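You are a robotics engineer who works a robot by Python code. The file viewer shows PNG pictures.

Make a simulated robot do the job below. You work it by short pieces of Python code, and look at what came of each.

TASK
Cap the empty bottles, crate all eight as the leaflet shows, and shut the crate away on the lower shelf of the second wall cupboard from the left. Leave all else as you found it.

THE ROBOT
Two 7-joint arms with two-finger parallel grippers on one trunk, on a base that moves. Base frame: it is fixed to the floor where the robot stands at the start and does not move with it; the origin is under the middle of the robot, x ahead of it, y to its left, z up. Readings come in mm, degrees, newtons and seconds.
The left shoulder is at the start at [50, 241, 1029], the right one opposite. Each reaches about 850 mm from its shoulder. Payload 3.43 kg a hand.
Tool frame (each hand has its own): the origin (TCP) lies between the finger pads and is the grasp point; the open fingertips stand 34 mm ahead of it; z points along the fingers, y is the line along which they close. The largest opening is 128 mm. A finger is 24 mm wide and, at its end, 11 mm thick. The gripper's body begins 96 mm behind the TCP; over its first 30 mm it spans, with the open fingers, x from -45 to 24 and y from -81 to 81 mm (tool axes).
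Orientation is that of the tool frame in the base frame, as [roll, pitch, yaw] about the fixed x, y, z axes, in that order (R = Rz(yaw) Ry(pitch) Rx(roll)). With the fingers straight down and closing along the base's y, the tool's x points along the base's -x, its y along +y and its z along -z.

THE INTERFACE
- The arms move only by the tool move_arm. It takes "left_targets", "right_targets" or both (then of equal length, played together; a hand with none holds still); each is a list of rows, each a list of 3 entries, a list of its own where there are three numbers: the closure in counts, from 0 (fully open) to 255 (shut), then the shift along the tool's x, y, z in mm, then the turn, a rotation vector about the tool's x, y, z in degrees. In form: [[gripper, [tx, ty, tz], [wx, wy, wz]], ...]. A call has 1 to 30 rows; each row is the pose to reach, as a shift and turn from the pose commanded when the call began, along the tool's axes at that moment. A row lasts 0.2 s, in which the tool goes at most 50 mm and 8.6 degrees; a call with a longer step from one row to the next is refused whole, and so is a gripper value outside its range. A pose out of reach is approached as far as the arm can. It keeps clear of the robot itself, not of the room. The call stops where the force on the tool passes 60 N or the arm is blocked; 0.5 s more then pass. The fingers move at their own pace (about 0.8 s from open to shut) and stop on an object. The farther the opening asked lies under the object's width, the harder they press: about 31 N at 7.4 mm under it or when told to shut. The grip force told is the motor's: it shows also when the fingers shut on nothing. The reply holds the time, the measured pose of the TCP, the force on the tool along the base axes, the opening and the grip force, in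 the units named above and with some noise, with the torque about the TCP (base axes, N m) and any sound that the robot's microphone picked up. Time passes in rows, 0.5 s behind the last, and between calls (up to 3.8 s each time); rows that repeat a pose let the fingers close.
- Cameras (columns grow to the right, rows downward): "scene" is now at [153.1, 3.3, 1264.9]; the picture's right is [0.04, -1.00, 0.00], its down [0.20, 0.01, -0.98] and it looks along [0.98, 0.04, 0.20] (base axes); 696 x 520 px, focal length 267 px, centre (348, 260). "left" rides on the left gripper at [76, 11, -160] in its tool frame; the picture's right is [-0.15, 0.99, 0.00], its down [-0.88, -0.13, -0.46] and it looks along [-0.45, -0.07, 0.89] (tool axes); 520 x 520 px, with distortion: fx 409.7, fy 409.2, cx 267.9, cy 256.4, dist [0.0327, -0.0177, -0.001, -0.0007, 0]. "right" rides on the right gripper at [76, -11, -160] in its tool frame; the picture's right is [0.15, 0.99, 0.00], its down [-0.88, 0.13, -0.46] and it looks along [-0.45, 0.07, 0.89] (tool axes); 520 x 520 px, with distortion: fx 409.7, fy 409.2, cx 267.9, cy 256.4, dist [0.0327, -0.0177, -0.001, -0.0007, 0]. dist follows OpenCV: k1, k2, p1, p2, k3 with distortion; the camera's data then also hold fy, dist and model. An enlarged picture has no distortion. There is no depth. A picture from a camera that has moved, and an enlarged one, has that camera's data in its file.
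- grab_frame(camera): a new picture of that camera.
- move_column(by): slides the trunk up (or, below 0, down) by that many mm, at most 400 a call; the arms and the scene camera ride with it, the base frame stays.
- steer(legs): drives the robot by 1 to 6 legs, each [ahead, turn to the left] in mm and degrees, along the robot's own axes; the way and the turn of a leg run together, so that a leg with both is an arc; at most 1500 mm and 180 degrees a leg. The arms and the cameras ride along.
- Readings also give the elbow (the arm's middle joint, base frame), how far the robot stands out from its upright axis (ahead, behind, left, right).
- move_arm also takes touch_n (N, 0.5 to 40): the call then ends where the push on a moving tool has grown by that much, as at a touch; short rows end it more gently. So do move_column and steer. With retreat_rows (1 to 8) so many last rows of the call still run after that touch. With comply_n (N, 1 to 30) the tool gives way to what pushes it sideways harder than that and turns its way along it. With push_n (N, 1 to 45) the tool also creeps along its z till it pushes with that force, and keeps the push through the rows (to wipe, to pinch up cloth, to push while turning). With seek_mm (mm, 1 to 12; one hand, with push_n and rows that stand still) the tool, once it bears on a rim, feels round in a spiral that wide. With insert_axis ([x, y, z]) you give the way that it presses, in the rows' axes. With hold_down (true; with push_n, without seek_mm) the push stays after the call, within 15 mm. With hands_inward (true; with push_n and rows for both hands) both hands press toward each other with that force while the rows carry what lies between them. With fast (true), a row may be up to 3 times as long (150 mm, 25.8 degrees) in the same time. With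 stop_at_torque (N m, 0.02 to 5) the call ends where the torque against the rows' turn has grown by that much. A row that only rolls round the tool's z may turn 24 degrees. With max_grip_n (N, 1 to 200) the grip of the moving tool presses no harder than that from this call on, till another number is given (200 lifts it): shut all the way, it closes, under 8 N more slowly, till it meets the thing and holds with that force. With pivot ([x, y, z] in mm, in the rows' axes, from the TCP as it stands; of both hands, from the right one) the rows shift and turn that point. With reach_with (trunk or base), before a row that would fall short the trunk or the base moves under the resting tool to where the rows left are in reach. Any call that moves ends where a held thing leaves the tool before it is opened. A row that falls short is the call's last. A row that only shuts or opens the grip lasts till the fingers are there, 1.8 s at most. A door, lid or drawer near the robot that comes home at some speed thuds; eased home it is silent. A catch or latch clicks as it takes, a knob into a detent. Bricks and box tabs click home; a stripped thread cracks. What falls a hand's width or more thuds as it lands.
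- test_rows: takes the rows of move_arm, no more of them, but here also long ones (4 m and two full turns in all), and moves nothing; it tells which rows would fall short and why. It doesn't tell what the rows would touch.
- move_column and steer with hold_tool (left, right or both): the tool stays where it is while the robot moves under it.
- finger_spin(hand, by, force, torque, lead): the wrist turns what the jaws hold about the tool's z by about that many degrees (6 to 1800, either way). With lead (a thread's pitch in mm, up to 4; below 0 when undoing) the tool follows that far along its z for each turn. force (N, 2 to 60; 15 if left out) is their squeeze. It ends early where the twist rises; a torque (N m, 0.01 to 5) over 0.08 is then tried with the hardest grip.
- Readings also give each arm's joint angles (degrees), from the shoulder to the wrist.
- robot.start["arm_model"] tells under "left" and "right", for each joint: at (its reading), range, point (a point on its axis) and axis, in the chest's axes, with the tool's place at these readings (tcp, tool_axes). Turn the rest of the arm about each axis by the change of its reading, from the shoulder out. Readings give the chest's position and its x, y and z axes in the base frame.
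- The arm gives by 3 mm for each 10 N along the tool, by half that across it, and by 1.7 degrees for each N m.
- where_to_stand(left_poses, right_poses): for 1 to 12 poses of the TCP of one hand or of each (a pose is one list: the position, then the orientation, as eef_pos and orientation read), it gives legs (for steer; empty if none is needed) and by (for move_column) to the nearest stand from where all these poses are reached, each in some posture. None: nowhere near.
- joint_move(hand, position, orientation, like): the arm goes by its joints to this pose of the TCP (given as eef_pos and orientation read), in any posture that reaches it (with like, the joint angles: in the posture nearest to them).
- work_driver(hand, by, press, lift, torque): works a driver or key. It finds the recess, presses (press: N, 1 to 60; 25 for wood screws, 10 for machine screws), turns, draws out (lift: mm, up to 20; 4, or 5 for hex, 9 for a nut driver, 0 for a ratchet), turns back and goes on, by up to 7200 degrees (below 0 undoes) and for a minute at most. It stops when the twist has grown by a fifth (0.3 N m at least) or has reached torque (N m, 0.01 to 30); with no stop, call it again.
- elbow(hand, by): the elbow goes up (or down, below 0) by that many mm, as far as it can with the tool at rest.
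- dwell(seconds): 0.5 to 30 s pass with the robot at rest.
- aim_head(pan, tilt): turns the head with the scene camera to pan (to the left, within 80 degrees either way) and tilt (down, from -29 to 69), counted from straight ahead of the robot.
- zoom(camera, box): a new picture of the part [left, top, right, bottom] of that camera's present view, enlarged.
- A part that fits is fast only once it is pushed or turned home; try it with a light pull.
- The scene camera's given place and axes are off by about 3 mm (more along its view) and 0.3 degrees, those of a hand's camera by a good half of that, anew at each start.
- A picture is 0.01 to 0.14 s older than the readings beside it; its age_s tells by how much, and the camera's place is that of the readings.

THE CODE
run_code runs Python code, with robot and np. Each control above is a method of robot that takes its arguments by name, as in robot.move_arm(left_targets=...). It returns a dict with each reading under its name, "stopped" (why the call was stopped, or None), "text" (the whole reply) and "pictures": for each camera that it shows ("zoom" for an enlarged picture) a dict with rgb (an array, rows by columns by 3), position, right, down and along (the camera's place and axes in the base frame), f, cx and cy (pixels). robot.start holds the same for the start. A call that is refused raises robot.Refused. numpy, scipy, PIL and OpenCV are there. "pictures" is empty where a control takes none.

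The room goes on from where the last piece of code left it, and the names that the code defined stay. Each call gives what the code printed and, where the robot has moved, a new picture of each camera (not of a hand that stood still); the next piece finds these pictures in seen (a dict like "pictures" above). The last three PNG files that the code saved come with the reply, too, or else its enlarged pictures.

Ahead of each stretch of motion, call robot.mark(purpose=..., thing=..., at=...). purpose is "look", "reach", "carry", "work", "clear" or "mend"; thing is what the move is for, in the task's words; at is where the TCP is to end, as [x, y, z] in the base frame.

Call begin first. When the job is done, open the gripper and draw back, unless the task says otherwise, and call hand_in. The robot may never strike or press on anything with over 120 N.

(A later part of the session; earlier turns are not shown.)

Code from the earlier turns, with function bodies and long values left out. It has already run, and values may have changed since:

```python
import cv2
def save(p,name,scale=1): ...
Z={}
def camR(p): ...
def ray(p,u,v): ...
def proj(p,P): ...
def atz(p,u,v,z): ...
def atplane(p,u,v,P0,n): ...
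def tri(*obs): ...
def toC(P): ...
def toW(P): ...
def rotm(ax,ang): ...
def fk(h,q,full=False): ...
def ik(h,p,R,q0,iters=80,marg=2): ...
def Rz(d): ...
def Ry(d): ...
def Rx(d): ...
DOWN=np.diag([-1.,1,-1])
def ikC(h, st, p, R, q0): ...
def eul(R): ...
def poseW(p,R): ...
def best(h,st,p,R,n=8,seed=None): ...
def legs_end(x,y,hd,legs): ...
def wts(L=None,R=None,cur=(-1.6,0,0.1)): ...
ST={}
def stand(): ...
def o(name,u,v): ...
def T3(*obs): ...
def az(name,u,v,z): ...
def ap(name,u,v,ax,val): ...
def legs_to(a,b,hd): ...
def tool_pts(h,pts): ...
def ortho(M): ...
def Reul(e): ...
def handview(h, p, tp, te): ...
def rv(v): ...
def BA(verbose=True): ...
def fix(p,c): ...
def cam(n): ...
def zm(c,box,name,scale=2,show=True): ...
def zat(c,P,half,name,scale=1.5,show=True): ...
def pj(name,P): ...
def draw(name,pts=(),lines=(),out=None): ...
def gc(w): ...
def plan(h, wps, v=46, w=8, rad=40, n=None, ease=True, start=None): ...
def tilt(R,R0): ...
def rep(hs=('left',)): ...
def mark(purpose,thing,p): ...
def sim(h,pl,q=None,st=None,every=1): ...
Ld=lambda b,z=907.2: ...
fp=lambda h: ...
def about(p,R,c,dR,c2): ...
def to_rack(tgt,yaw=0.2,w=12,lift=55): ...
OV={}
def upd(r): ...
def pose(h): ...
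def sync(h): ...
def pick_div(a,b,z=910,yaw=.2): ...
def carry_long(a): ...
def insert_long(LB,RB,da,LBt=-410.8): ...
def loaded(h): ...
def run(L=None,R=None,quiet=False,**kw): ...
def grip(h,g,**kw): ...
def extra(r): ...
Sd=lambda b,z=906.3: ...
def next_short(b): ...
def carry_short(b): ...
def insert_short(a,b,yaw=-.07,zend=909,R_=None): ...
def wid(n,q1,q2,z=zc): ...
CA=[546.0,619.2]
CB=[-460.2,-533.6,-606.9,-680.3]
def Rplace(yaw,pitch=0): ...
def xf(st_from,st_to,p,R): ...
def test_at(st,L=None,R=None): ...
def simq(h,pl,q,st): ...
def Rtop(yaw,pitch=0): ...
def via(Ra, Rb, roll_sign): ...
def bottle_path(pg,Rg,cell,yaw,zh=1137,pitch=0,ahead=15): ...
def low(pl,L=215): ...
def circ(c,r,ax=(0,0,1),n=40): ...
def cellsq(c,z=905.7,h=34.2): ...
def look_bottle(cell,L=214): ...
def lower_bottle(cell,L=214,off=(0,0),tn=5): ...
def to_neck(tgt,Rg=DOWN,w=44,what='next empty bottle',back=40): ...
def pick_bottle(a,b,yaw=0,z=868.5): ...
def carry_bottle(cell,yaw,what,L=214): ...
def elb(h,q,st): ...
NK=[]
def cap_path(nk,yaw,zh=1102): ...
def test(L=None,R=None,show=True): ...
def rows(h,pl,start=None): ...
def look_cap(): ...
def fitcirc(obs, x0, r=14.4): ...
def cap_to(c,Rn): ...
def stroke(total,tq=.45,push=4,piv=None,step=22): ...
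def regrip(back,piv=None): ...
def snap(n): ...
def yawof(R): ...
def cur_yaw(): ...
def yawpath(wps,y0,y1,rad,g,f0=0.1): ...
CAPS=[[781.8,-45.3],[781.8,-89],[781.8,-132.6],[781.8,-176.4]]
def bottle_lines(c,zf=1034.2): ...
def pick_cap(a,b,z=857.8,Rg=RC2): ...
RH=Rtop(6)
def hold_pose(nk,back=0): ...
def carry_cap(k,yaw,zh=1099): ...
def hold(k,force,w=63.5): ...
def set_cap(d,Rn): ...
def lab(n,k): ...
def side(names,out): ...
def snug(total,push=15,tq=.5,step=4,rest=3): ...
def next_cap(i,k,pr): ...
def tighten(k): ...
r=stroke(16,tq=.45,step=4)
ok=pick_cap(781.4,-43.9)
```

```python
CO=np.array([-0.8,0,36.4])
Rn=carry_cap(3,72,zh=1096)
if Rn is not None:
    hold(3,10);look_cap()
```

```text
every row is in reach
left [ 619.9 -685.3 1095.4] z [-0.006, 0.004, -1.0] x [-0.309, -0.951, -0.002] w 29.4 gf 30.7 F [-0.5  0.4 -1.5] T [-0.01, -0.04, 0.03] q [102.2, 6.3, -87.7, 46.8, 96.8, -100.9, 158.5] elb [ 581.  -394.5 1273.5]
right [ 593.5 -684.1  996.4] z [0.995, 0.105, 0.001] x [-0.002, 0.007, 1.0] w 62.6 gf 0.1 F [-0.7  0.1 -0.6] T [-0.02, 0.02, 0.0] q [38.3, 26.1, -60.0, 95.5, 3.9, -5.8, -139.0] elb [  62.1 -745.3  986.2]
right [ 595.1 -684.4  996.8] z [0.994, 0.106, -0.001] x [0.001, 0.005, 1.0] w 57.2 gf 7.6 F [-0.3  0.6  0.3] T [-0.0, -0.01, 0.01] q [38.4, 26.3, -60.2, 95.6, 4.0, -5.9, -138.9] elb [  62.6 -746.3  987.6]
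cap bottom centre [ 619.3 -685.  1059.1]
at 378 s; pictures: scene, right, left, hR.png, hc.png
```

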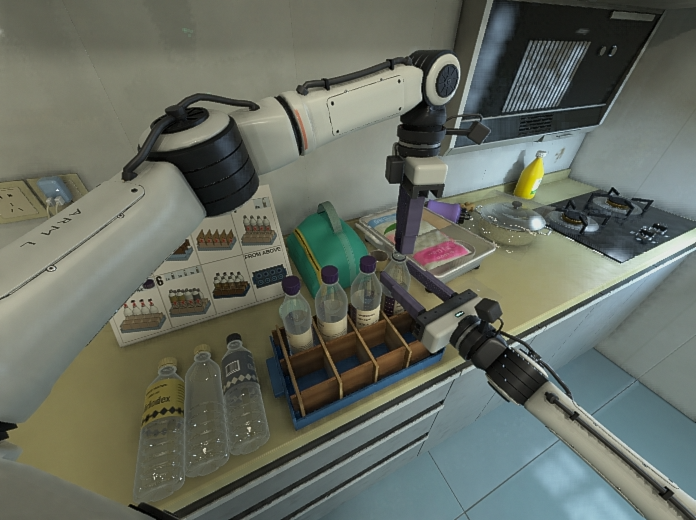

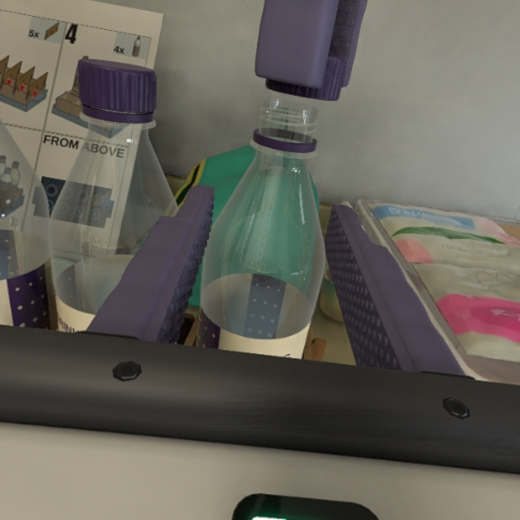

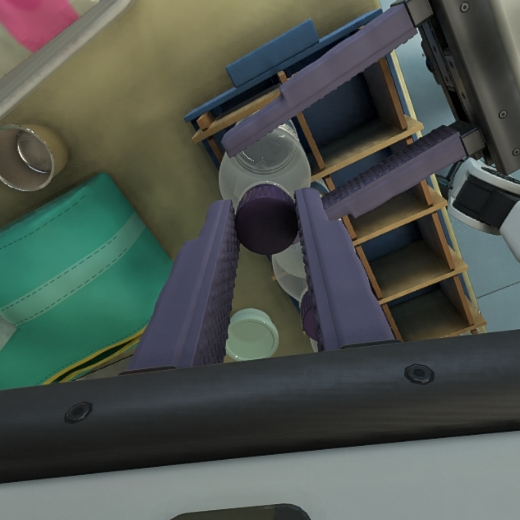

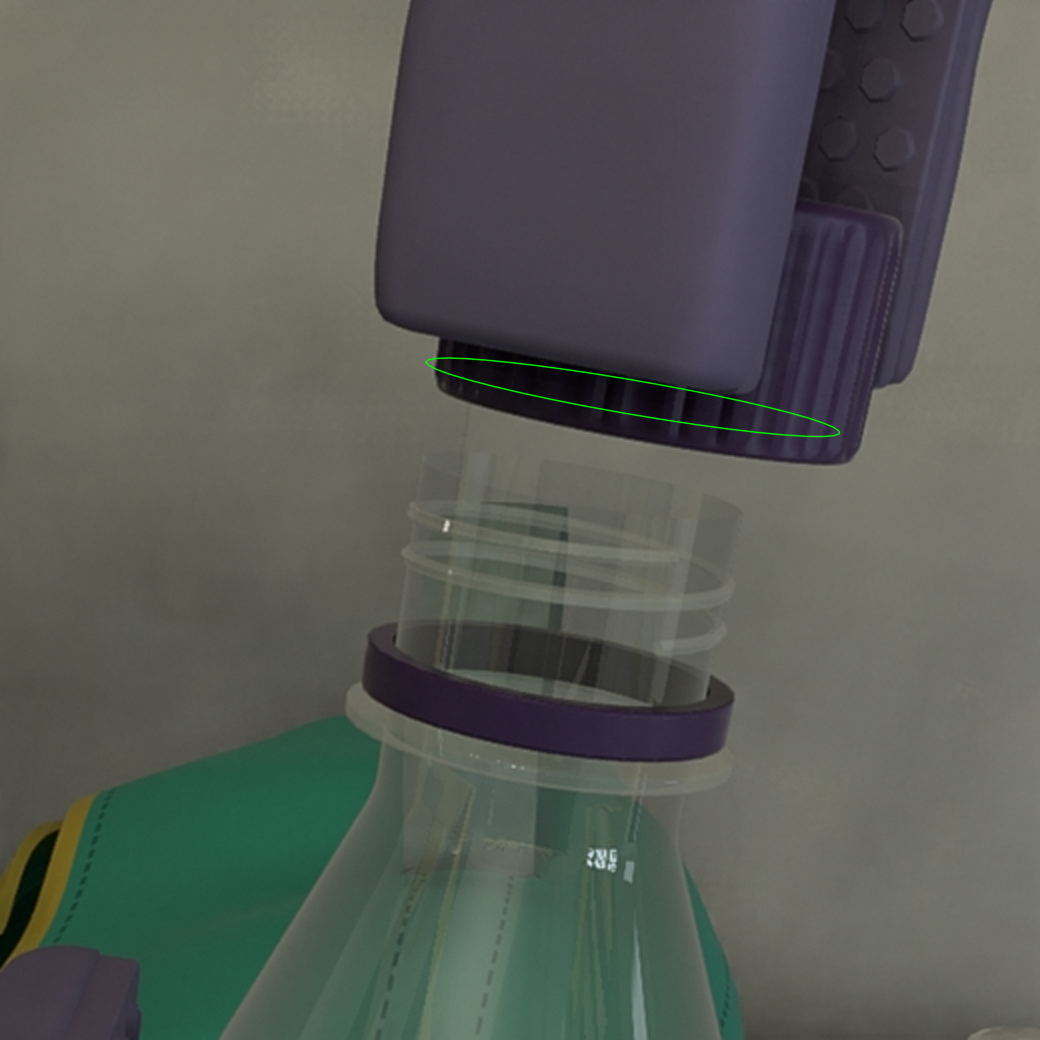

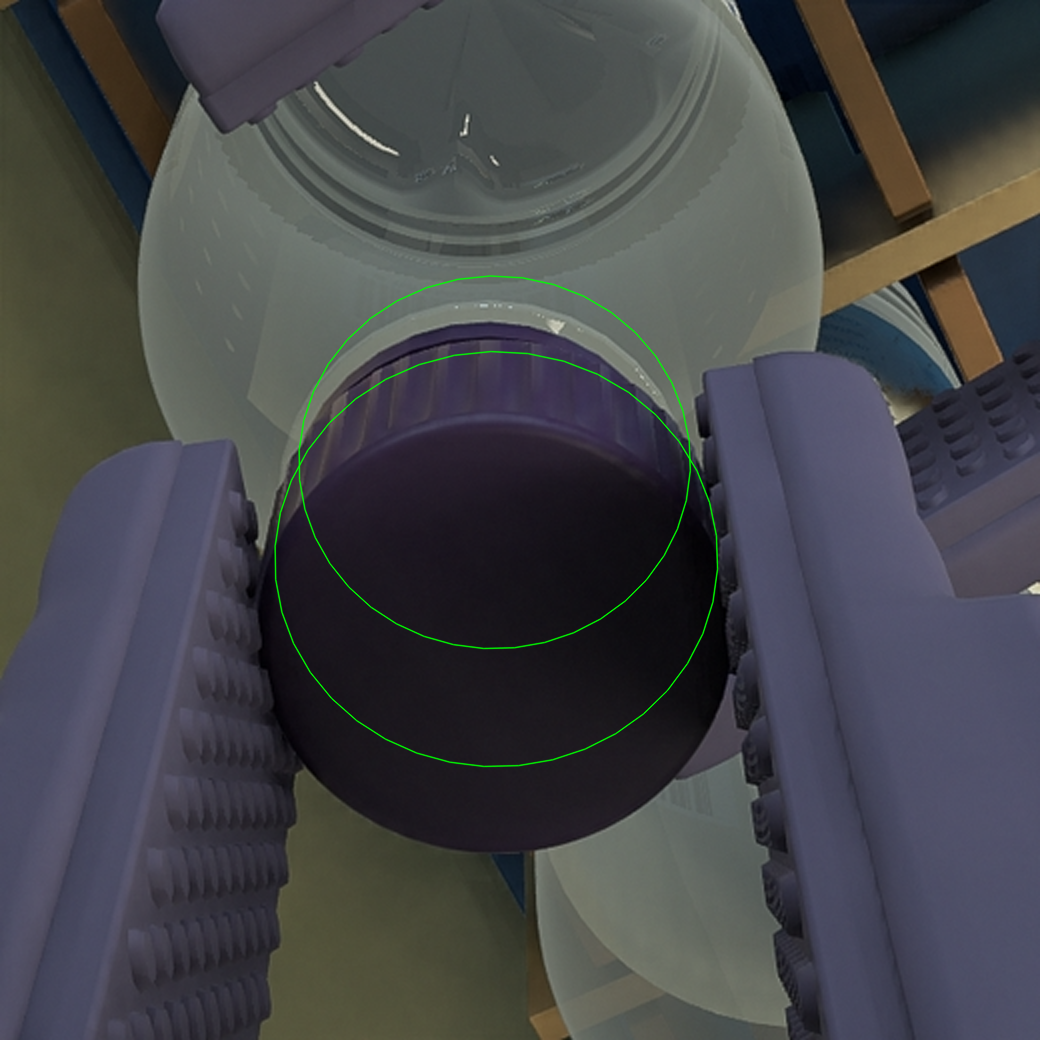

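```python
p,R=sync('left');c=p+R@CO;tg=np.array([c[0]+1.9,c[1]+4.3,c[2]-2.6]);e=tg-Rn@CO
r=run([(.5*(p+e)+[0,0,.5],Rn,255),(e,Rn,255)],touch_n=3)
look_cap()
```

```text
left [ 619.7 -679.8 1092.6] z [0.005, 0.004, -1.0] x [-0.302, -0.953, -0.005] w 29.4 gf 31.2 F [-0.2 -0.2  0.6] T [0.03, 0.0, 0.0] q [102.1, 7.9, -87.8, 49.8, 96.5, -100.8, 160.1] elb [ 586.1 -385.4 1269.2]
cap bottom centre [ 619.6 -679.  1055.8]
at 379 s; pictures: scene, left, hR.png, hc.png
```

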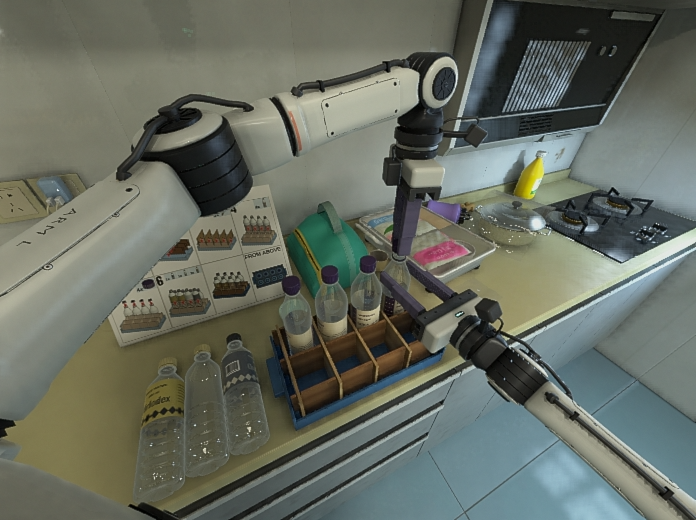

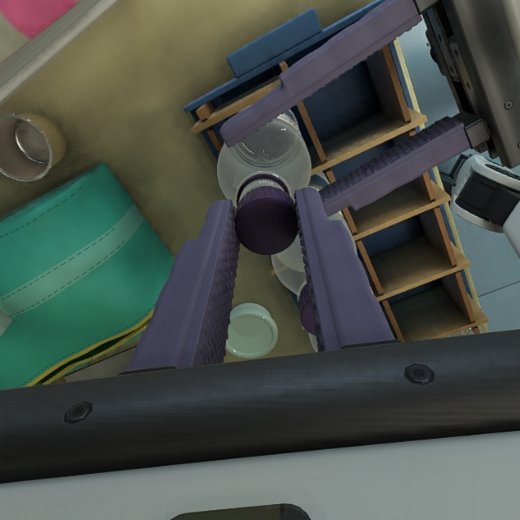

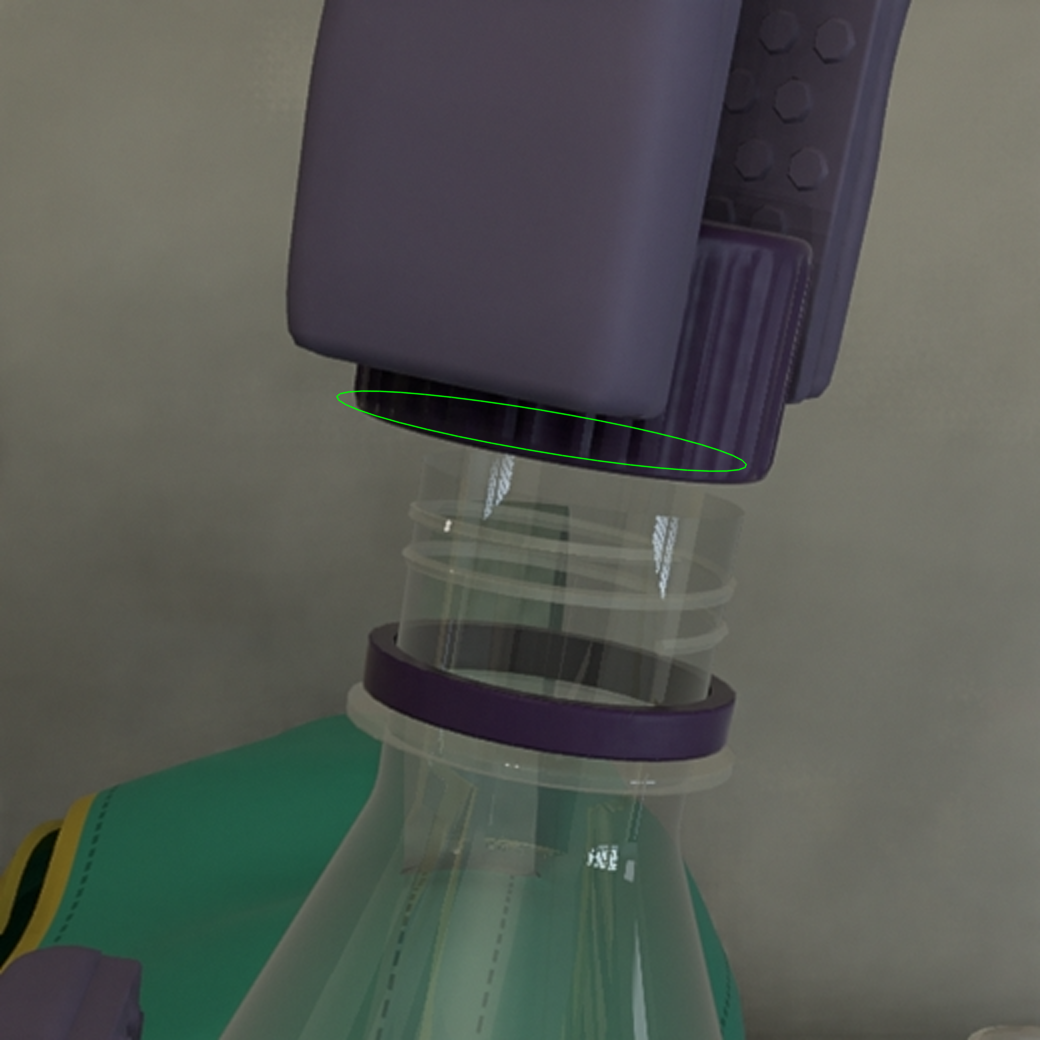

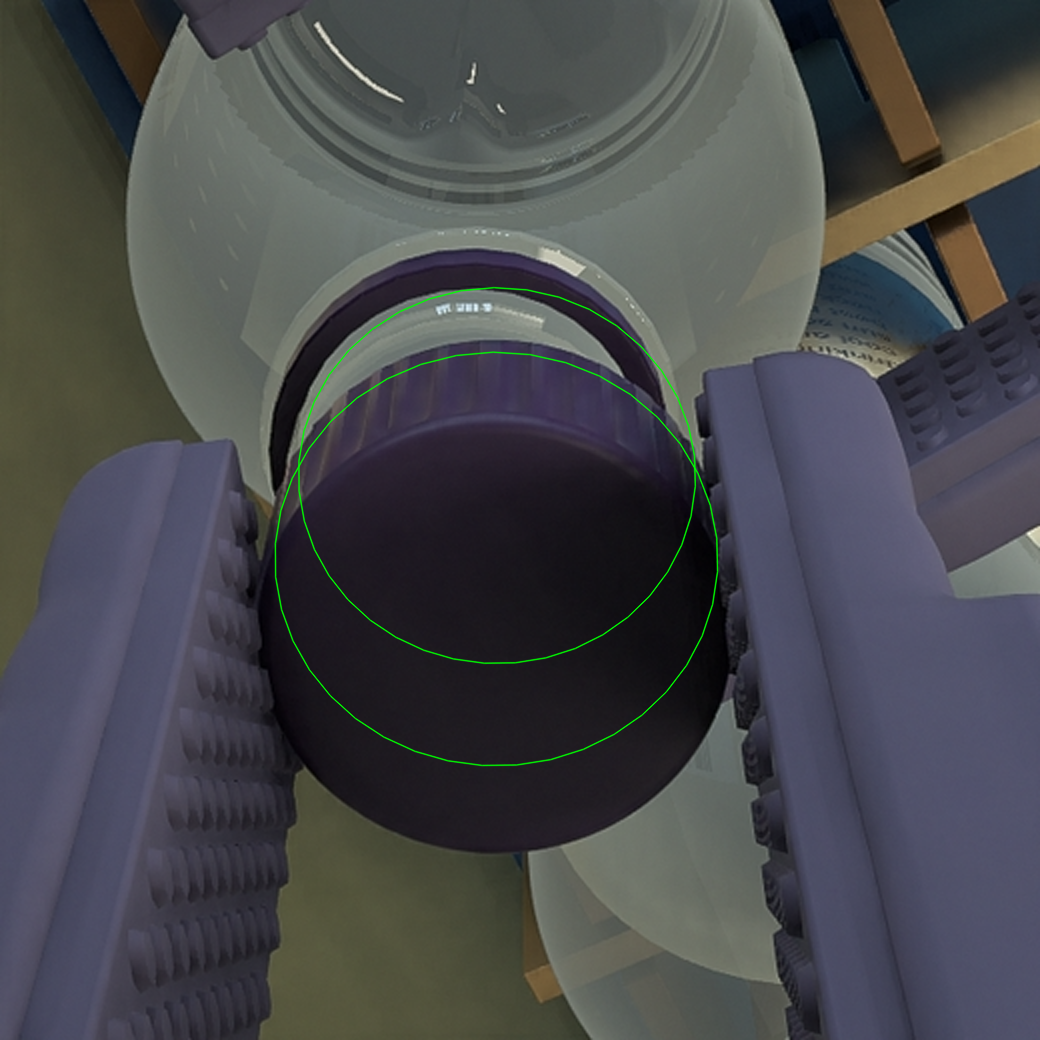

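```python
def set_cap2(d,Rn):
    p,R=sync('left');d=np.r_[d,0];drop=(p+R@CO)[2]-1040
    r=run([(p+d-[0,0,z],Rn,255) for z in [1,3]+list(np.arange(5,drop+1,2.))],touch_n=3)
    p,R=pose('left');z=(p+R@CO)[2];print('cap bottom',(p+R@CO).round(1));return z<1047
def tighten(k):
    mark('work','screw the cap on',[NK[k][0],NK[k][1],1076])
    r=stroke(318,tq=.2)
    if r['stopped']: return
    regrip(180)
    r=stroke(92,tq=.2,step=23)
    if r['stopped']: return
    upd(robot.move_arm(right_targets=[[255,[0,0,0],[0,0,0]]],max_grip_n=12))
    lab('kb',k);r=stroke(54,tq=.42,step=6);lab('kc',k)
    side(['kbS','kcS'],'cS');zm('right',[190,20,370,200],'hR',2)
if set_cap2([1.6,-1.7],Rn): tighten(3)
else: look_cap()
```

```text
>> stopped in row 8 (left hand): the force on the tool changed by as much as was asked; the commanded pose now lies on the row's line, as far along as the tool got
left [ 621.3 -681.6 1082. ] z [0.003, -0.003, -1.0] x [-0.312, -0.95, 0.002] w 29.4 gf 31.2 F [0.3 0.  0.3] T [0.02, -0.04, 0.02] q [100.8, 8.3, -87.7, 50.4, 95.8, -99.6, 159.7] elb [ 592.5 -386.9 1263.4]
cap bottom [ 621.7 -680.9 1045.6]
left [ 622.1 -683.1 1078.5] z [-0.0, -0.004, -1.0] x [0.4, -0.916, 0.003] w 29.4 gf 30.6 F [0.3 0.4 2.9] T [0.09, -0.15, 0.04] q [95.2, 7.4, -75.4, 50.0, 84.2, -104.9, -158.8] elb [ 590.2 -392.9 1240. ]
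right [ 594.9 -684.7  996.9] z [0.995, 0.103, -0.002] x [0.002, 0.003, 1.0] w 56.8 gf 8.2 F [-0.9 -0.8  0.1] T [0.0, 0.01, -0.07] q [38.3, 26.3, -60.1, 95.7, 4.0, -6.1, -138.8] elb [  61.2 -746.6  984.8]
J7 moved 318 dz -3.5
left [ 621.2 -681.3 1077.4] z [0.001, -0.002, -1.0] x [-0.404, 0.915, -0.002] w 29.4 gf 31.1 F [0.5 1.  1.3] T [0.0, 0.0, 0.01] q [93.4, 7.4, -72.2, 51.3, 80.9, -106.3, 22.0] elb [ 591.  -395.3 1233.4]
left [ 622.5 -681.2 1076.6] z [0.002, -0.001, -1.0] x [0.928, 0.373, 0.002] w 29.4 gf 31.6 F [1.7 0.5 3.2] T [0.12, -0.11, 0.04] q [93.3, 7.4, -72.0, 51.0, 80.7, -106.2, -70.4] elb [ 590.6 -394.3 1231.2]
right [ 595.  -684.4  997. ] z [0.995, 0.101, -0.002] x [0.001, 0.005, 1.0] w 56.6 gf 8.3 F [-0.6 -0.8  1.2] T [0.05, -0.04, -0.04] q [38.1, 26.2, -60.0, 95.4, 3.8, -5.8, -139.0] elb [  59.8 -745.4  988.6]
J7 moved 92 dz -0.8
  >> stopped in row 6 (left hand): the torque grew by the amount asked; the commanded pose is now the measured one
left [ 621.6 -681.7 1077.1] z [0.005, 0.001, -1.0] x [0.983, -0.182, 0.005] w 29.4 gf 31.3 F [0.6 0.5 0.6] T [0.08, -0.06, -0.06] q [93.2, 7.3, -72.0, 51.0, 80.4, -106.3, -102.7] elb [ 590.6 -394.3 1231.2]
right [ 593.  -683.8  996.7] z [0.995, 0.096, -0.002] x [0.002, 0.003, 1.0] w 56.0 gf 10.7 F [-1.2  0.6 -0.3] T [-0.0, 0.05, 0.05] q [37.3, 25.9, -59.3, 96.0, 3.4, -6.6, -139.1] elb [  55.8 -746.4  988. ]
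J7 moved 32 dz 0.5
at 392 s; pictures: scene, right, left, cS.png, hR.png
```

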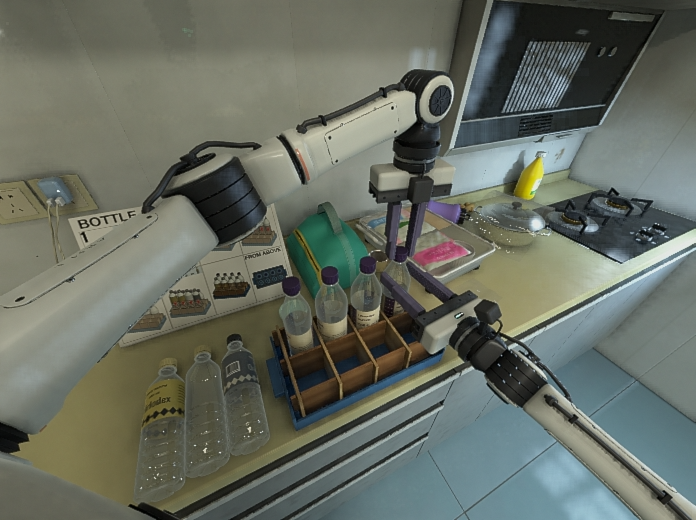

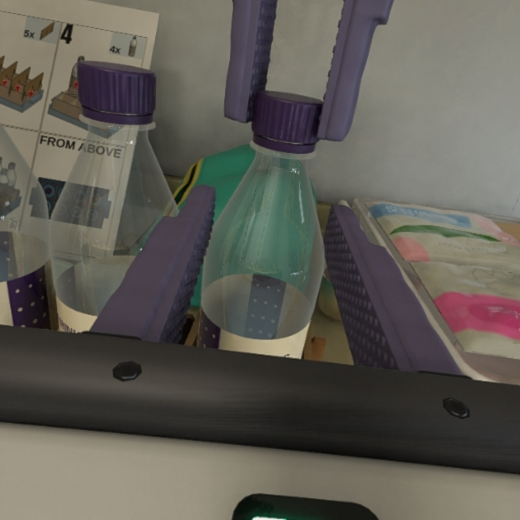

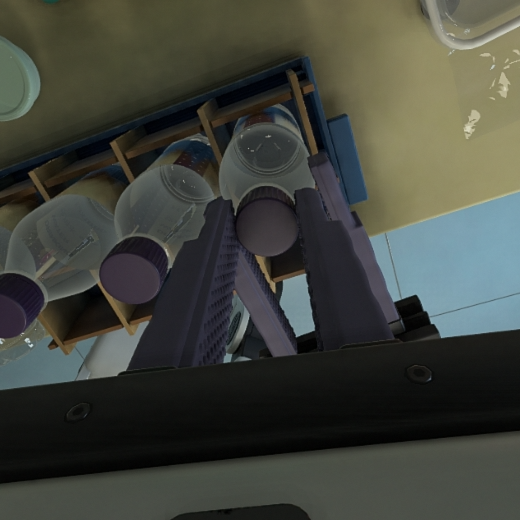

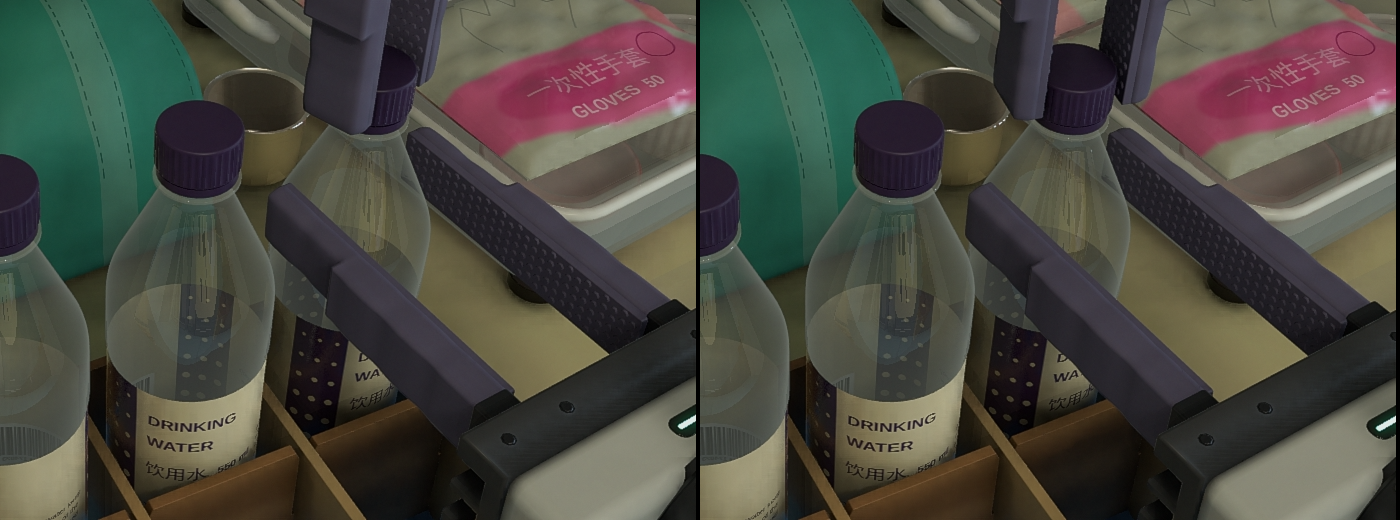

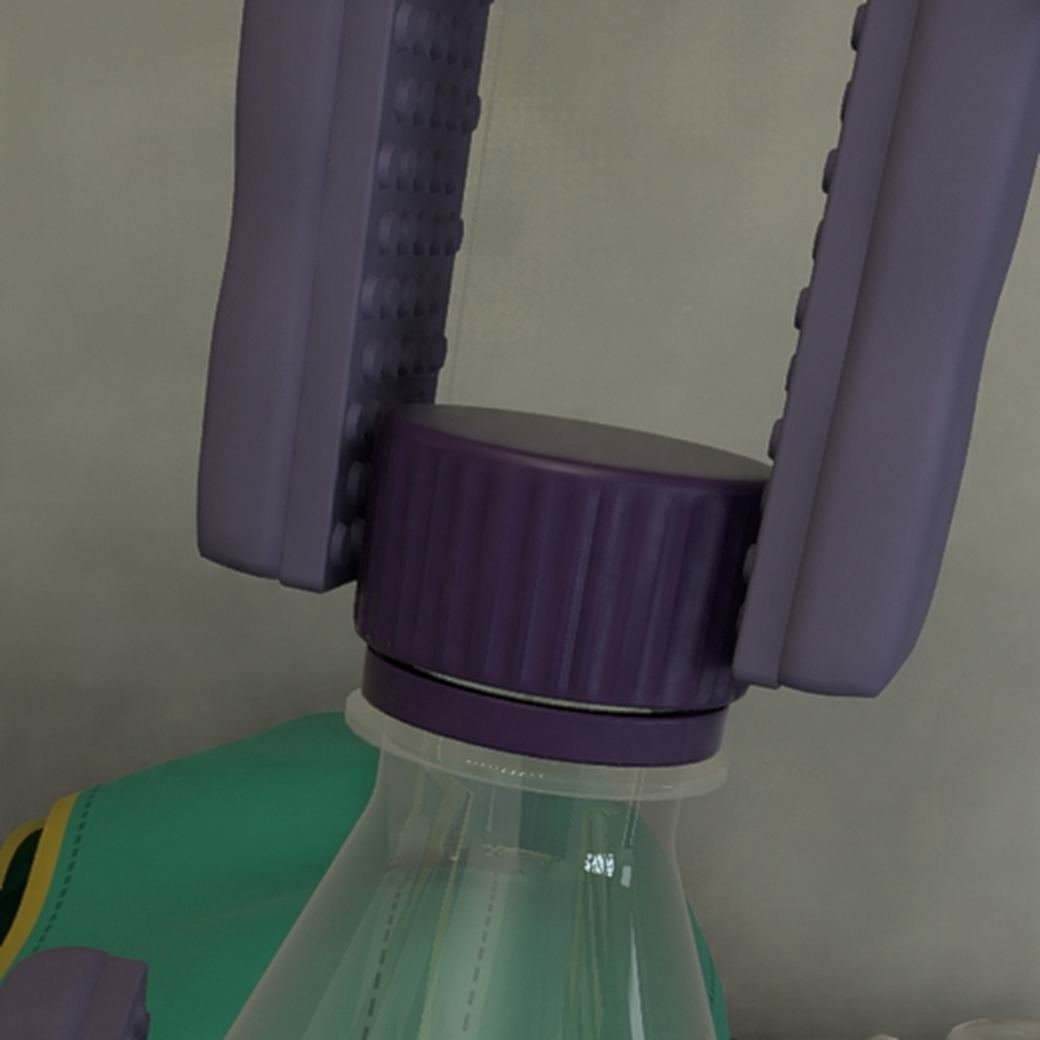

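```python
zm('scene',[368,255,428,320],'t0',1,show=False);zm('right',[190,200,340,350],'u0',1,show=False);y0=yawof(sync('left')[1])
r=stroke(12,tq=.65,step=3)
zm('scene',[368,255,428,320],'t1',1,show=False);zm('right',[190,200,340,350],'u1',1,show=False);side(['t0','t1'],'cS');side(['u0','u1'],'cR');print(y0-yawof(sync('left')[1]))
```

```text
left [ 622.  -682.3 1076.9] z [0.004, -0.004, -1.0] x [0.932, -0.363, 0.005] w 29.4 gf 30.8 F [ 2.1 -0.8  4.6] T [0.05, 0.09, 0.54] q [93.1, 7.4, -71.8, 50.8, 80.3, -106.0, -113.7] elb [ 592.1 -392.2 1232.3]
right [ 592.6 -684.1  997.2] z [0.997, 0.077, -0.001] x [0.001, -0.002, 1.0] w 56.1 gf 9.9 F [-3.5  0.8  0.7] T [0.17, 0.04, -0.45] q [36.2, 25.3, -58.1, 96.4, 2.7, -7.7, -139.3] elb [  62.1 -741.7  982.2]
J7 moved 11 dz 0.6
10.705036612805856
at 394 s; pictures: scene, right, left, cS.png, cR.png
```

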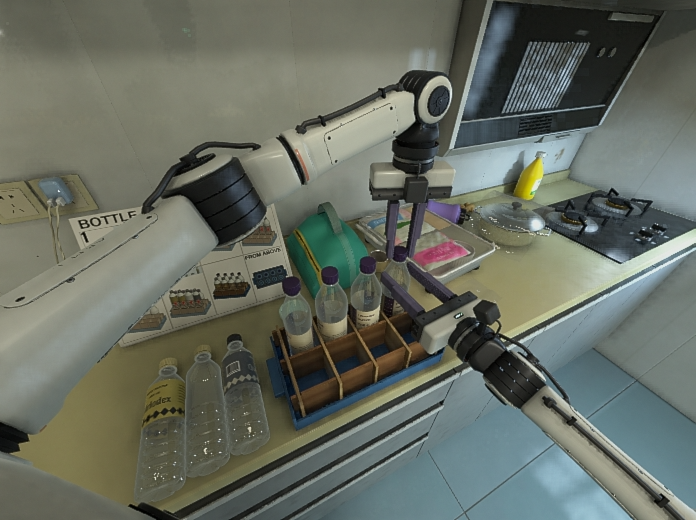

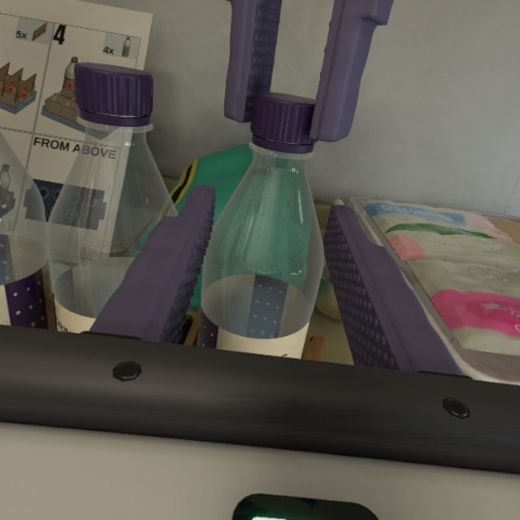

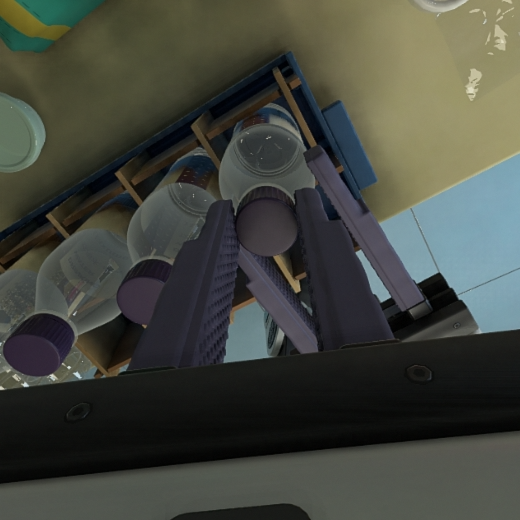

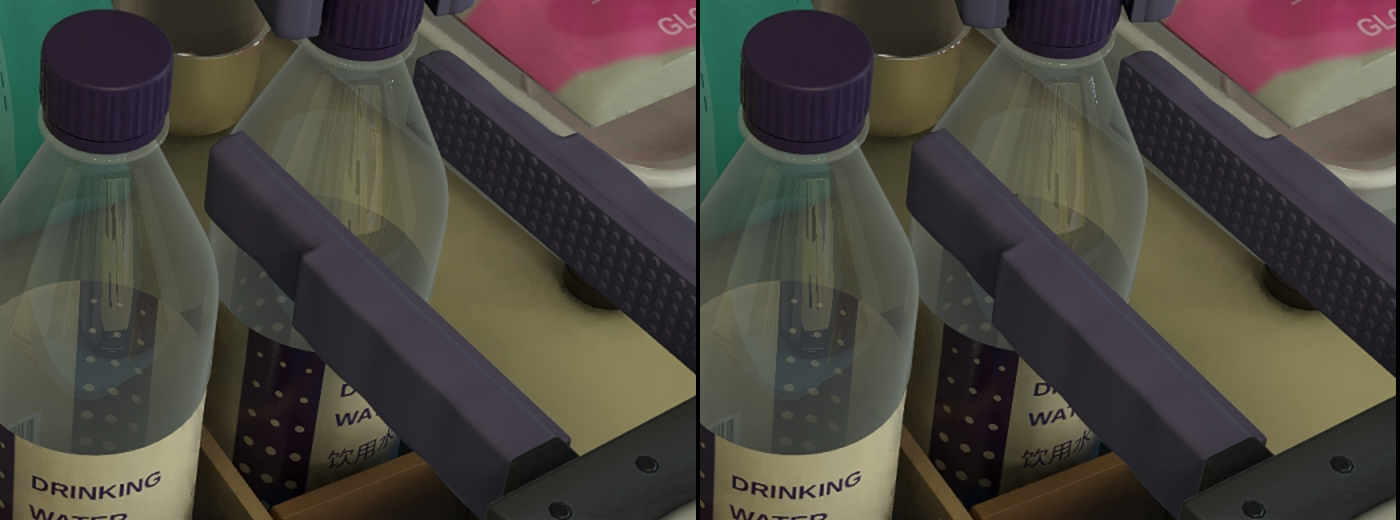

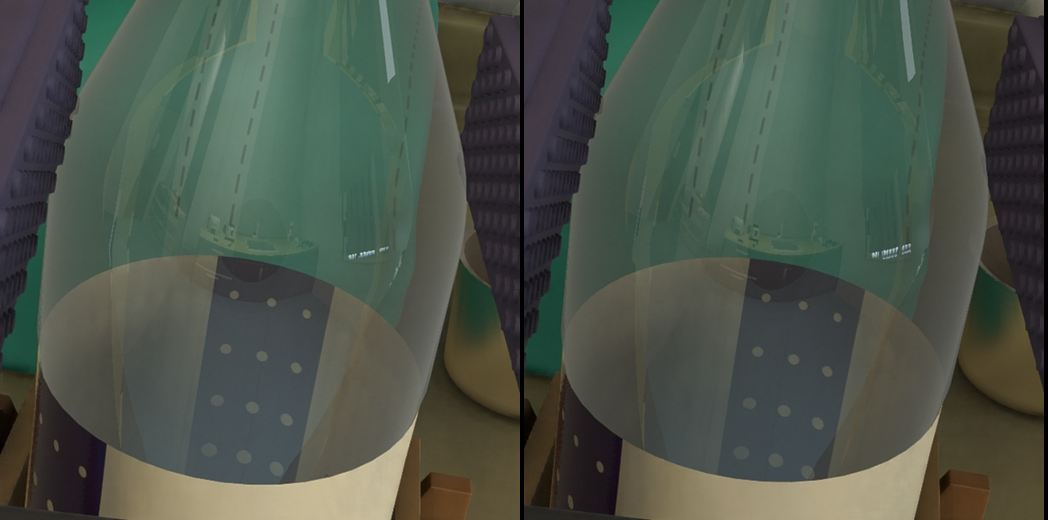

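```python
zm('right',[190,20,370,200],'hR2',2,show=False)
def crop(n,b,s): 
    x=Z[n]['rgb'][b[1]:b[3],b[0]:b[2]];x=cv2.resize(x,None,fx=s,fy=s,interpolation=cv2.INTER_CUBIC).astype(float);return np.clip((x/255)**.6*300,0,255).astype(np.uint8)
save(np.vstack([crop('hR',[160,260,400,410],4),crop('hR2',[160,260,400,410],4)]),'cR.png')
save(np.vstack([crop('t0',[290,0,440,70],6),crop('t1',[290,0,440,70],6)]),'cS.png')
zm('left',[230,180,305,255],'hc2',1.5)
```

```text
at 394 s; pictures: cR.png, cS.png, hc2.png
```

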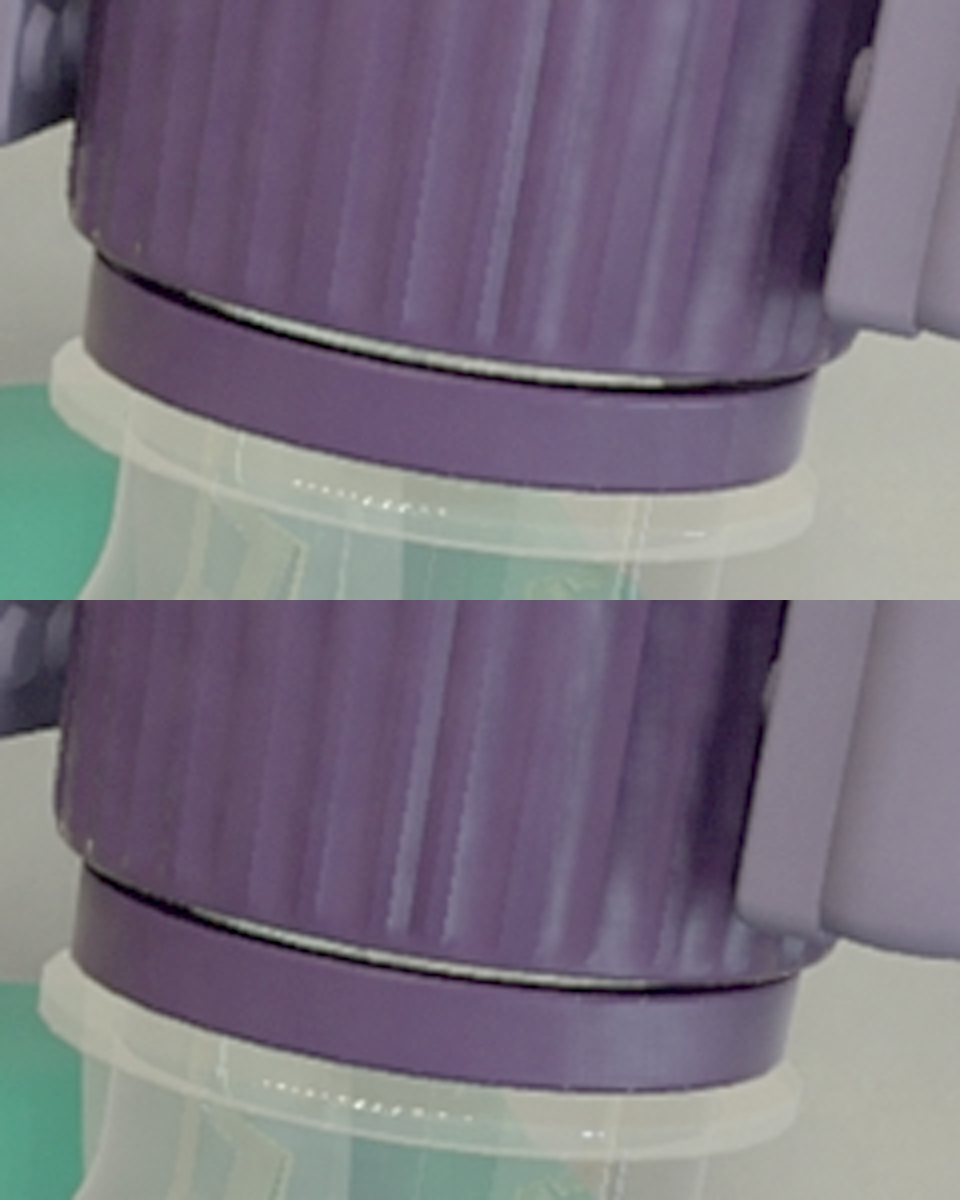

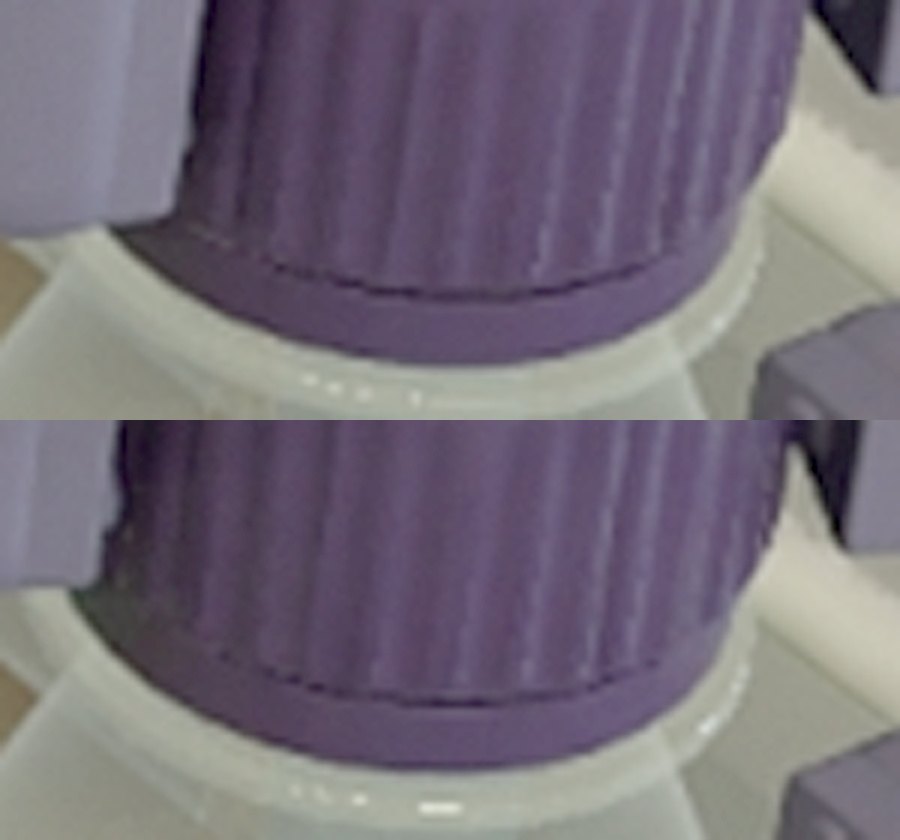

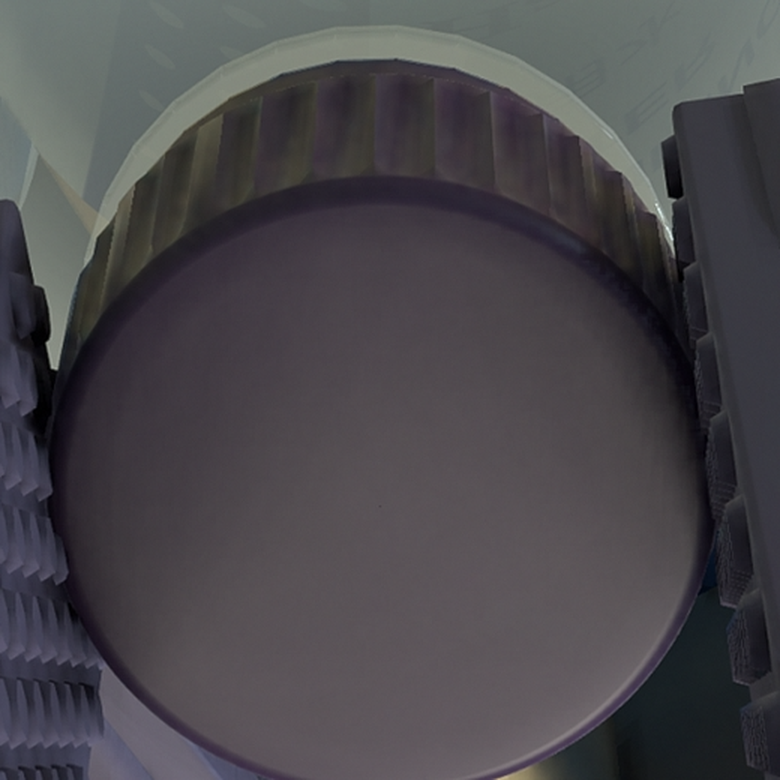

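```python
am=robot.start['arm_model']['left'];print(am)
print(stand(),ST['robot x, y, heading']);print([k for k in ST])
```

```text
{'at': [106.52, 42.44, -73.37, 97.84, 107.4, -115.17, 61.15], 'range': [[-66.0, 170.0], [-23.0, 147.0], [-147.0, 147.0], [2.0, 144.0], [-164.0, 164.0], [-115.0, 115.0], [-172.0, 172.0]], 'point': [[50.0, 176.7, 0.0], [50.0, 241.1, 0.0], [115.8, 303.9, 19.5], [280.1, 436.2, 74.2], [337.5, 371.5, 120.5], [426.7, 209.9, 207.2], [426.7, 209.9, 152.2]], 'axis': [[0.0, -1.0, 0.0], [-0.2844, 0.0, 0.9587], [-0.7075, -0.6748, -0.2099], [0.4576, -0.2112, -0.8637], [-0.4369, 0.7926, -0.4253], [-0.8758, -0.4827, 0.0002], [0.0001, 0.0001, 1.0]], 'slides': [False, False, False, False, False, False, False], 'tcp': [426.6, 209.8, -28.8], 'tool_axes': [[-1.0, -0.0002, 0.0001], [-0.0002, 1.0, -0.0001], [-0.0001, -0.0001, -1.0]]}
[ 151.9 -323.6  -45.1 1208.3] [248.9, -261.3, -26.8]
['stopped', 'time_s', 'left_eef_pos', 'left_orientation', 'left_ft_force', 'left_torque', 'left_width', 'left_finger_force', 'left_joint angles', 'left_elbow', 'right_eef_pos', 'right_orientation', 'right_ft_force', 'right_torque', 'right_width', 'right_finger_force', 'right_joint angles', 'right_elbow', 'trunk travel left (down, up)', 'robot x, y, heading', 'stands out', 'chest position', 'chest axes', 'head pan, tilt', "left joints allow a turn about the tool's z of", 'left_mean force', 'right_mean force', 'stopped in row 9 (left hand)', 'stopped in row 15 (left hand)', 'stopped in row 16 (left hand)', 'stopped in row 11 (left hand)', 'stopped in row 13 (left hand)', "right joints allow a turn about the tool's z of", 'stopped in row 10 (left hand)', 'stopped in row 12 (left hand)', 'stopped in row 6 (left hand)', 'stopped in row 5 (left hand)', 'stopped in row 7 (left hand)', 'stopped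 in row 8 (left hand)']
at 394 s; pictures: none, as the robot has not moved
```

```python
np.set_printoptions(precision=1,suppress=True,linewidth=200)
qs=np.array([60,60,-60,100,0,0,0.])
for hd in (-30,-15,0,15):
    st=np.array([152,-323.6,hd,1208])
    for k in range(4):
        s=''
        for yaw in (-65,-55,-45,-35,-25,-15,0):
            Rp=Rplace(yaw);m=[]
            for z in (1145,1046):
                b=best('left',st,np.array([CA[0],CB[k],z])-15*Rp[:,2],Rp,n=5,seed=qs);m.append(-1 if b is None else round(b[0]))
            s+=f'{yaw}:{m} '
        print(hd,k,s)
```

```text
-30 0 -65:[-1, -1] -55:[-1, -1] -45:[-1, -1] -35:[-1, 3] -25:[-1, 9] -15:[8, 16] 0:[10, 13] 
-30 1 -65:[-1, 7] -55:[-1, 7] -45:[-1, 10] -35:[7, 15] -25:[12, 22] -15:[5, 19] 0:[2, 7] 
-30 2 -65:[10, 18] -55:[12, 19] -45:[15, 23] -35:[13, 15] -25:[5, 18] -15:[6, 11] 0:[-1, 2] 
-30 3 -65:[25, 32] -55:[27, 29] -45:[20, 21] -35:[9, 18] -25:[7, 11] -15:[2, 2] 0:[-1, -1] 
-15 0 -65:[-1, 9] -55:[-1, 7] -45:[-1, 8] -35:[-1, 11] -25:[8, 16] -15:[13, 23] 0:[3, 2] 
-15 1 -65:[10, 18] -55:[9, 17] -45:[11, 19] -35:[16, 24] -25:[16, 16] -15:[5, 11] 0:[-1, 3] 
-15 2 -65:[23, 30] -55:[23, 30] -45:[14, 27] -35:[14, 13] -25:[7, 12] -15:[-1, 4] 0:[-1, -1] 
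-15 3 -65:[20, 26] -55:[17, 16] -45:[10, 12] -35:[5, 7] -25:[-1, -1] -15:[-1, -1] 0:[-1, -1] 
0 0 -65:[13, 21] -55:[9, 17] -45:[8, 17] -35:[11, 19] -25:[14, 17] -15:[9, 20] 0:[-1, 7] 
0 1 -65:[22, 30] -55:[20, 28] -45:[21, 21] -35:[16, 22] -25:[3, 15] -15:[-1, 7] 0:[-1, -1] 
0 2 -65:[22, 26] -55:[18, 21] -45:[11, 16] -35:[3, 9] -25:[-1, 2] -15:[-1, -1] 0:[-1, -1] 
0 3 -65:[10, 13] -55:[7, 9] -45:[-1, 2] -35:[-1, -1] -25:[-1, -1] -15:[-1, -1] 0:[-1, -1] 
15 0 -65:[25, 32] -55:[21, 28] -45:[18, 26] -35:[19, 26] -25:[9, 18] -15:[5, 11] 0:[-1, 2] 
15 1 -65:[23, 26] -55:[20, 21] -45:[15, 19] -35:[8, 13] -25:[-1, 5] -15:[-1, -1] 0:[-1, -1] 
15 2 -65:[10, 12] -55:[8, 10] -45:[2, 6] -35:[-1, -1] -25:[-1, -1] -15:[-1, -1] 0:[-1, -1] 
15 3 -65:[-1, -1] -55:[-1, -1] -45:[-1, -1] -35:[-1, -1] -25:[-1, -1] -15:[-1, -1] 0:[-1, -1]
at 394 s; pictures: none, as the robot has not moved
```

```python
OV.clear();p,R=pose('left');print(cur_yaw(),p)
OV['right']=(np.array([593.5,-684.2,996.8]),RH);pr,Rr=pose('right')
HD=-8.
y0=cur_yaw();y1=-(HD+45.1);g=gc(44)
up=p+[0,0,58];n=int(np.ceil((y1-y0-16)/23))
plL=[(p,R,g)]*3+[(p+[0,0,26],Rz(y0+8)@DOWN,g),(up,Rz(y0+16)@DOWN,g)]+[(up,Rz(y0+16+(y1-y0-16)*(i+1)/n)@DOWN,g) for i in range(n)]
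SB=(np.array([420,-790,1020.]),Rtop(36))
plR=[(pr,Rr,gc(64))]*4+[(x,y,gc(64)) for x,y,c in plan('right',[(pr-70*Rr[:,2],Rr),SB],rad=30)]
print(len(plL),len(plR));test(plL,plR)
q=sim('right',plR,every=4)
for hd in (-35,-25,-15,-8):
    q,e=ikC('right',np.array([152,-323.6,hd,1208]),*SB,q);print(hd,q,e)
```

```text
-201.3 [ 622.  -682.3 1076.9]
12 11
every row is in reach
0 [ 593.5 -684.2  996.8] [  38.    26.1  -60.    95.2    3.9   -5.5 -138.9] 0.0 [  60.5 -745.   989.2]
4 [ 573.5 -686.3  996.8] [  35.9   29.4  -59.    99.1    3.8   -5.6 -138.8] 0.0 [  40.6 -747.6  988.7]
8 [ 456.3 -755.5 1011.9] [  58.1   55.1  -82.7   94.2    7.9   33.9 -122.4] 0.1 [ -38.8 -818.  1108.1]
10 [ 420. -790. 1020.] [  65.    55.2  -87.7   80.9    2.6   56.2 -114.5] 0.0 [ -32.  -825.2 1127.2]
-35 [  58.7   71.7  -85.3   90.6    8.6   54.5 -121. ] 0.003988100325592078
-25 [  51.    87.2  -85.1   97.6   18.8   56.5 -131.4] 0.004480923112662886
-15 [  44.3  101.   -90.4  101.9   30.4   63.3 -143.6] 0.0018031508317262828
-8 [  41.8  108.7  -97.8  103.3   36.7   70.2 -151.1] 0.11682868800581658
at 394 s; pictures: scene
```

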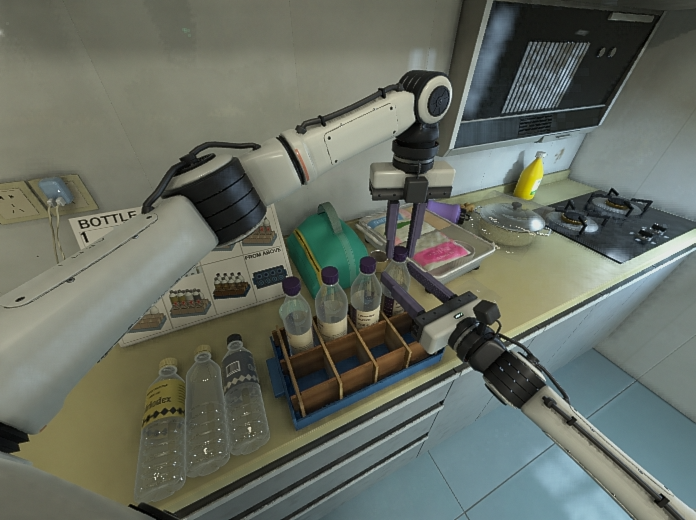

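```python
mark('clear','capped bottles',up);r=run(plL,plR)
if not r['stopped']:
    OV.clear();mark('reach','dark bottle',[707,-331,868.5])
    r=upd(robot.steer(legs=[[0,HD-stand()[2]]],hold_tool='right'));extra(r);rep(('left','right'));print(stand())
    sync('left');zm('left',[130,20,400,380],'h1',1.5);draw('h1',[[694.7,-330.7,854.5],[693.8,-266,854.5]])
```

```text
left [ 621.8 -681.8 1131.9] z [0.005, 0.003, -1.0] x [-0.792, 0.61, -0.002] w 44.4 gf 0.0 F [-1.1  0.7  0.1] T [0.0, 0.04, -0.02] q [98.5, 3.6, -68.4, 43.4, 79.2, -111.5, 46.7] elb [ 574.1 -408.3 1261.6]
right [ 417.5 -788.7 1020. ] z [0.816, 0.578, -0.006] x [0.007, 0.0, 1.0] w 64.7 gf 0.1 F [-0.3 -1.  -0.1] T [0.0, 0.01, -0.01] q [62.2, 56.3, -83.6, 82.8, -0.2, 54.6, -112.5] elb [ -39.7 -823.4 1122.3]
left [ 742.7 -330.8 1131.9] z [-0.007, 0.0, -1.0] x [-1.0, 0.021, 0.007] w 44.4 gf 0.1 F [-0.5 -0.5 -1.5] T [0.01, -0.01, -0.01] q [99.0, 3.3, -69.3, 42.2, 80.4, -111.2, 45.9] elb [ 541.7 -140.9 1266.2]
right [ 414.6 -791.2 1022.3] z [0.82, 0.572, -0.01] x [0.008, 0.007, 1.0] w 64.7 gf 0.1 F [ 0.5  0.  -0.6] T [-0.01, -0.02, 0.0] q [42.3, 109.9, -98.3, 104.7, 36.8, 69.2, -151.4] elb [  65.9 -856.2 1270.9]
[ 151.8 -323.8   -8.2 1208.7]
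at 404 s; pictures: scene, right, left, h1.png
```

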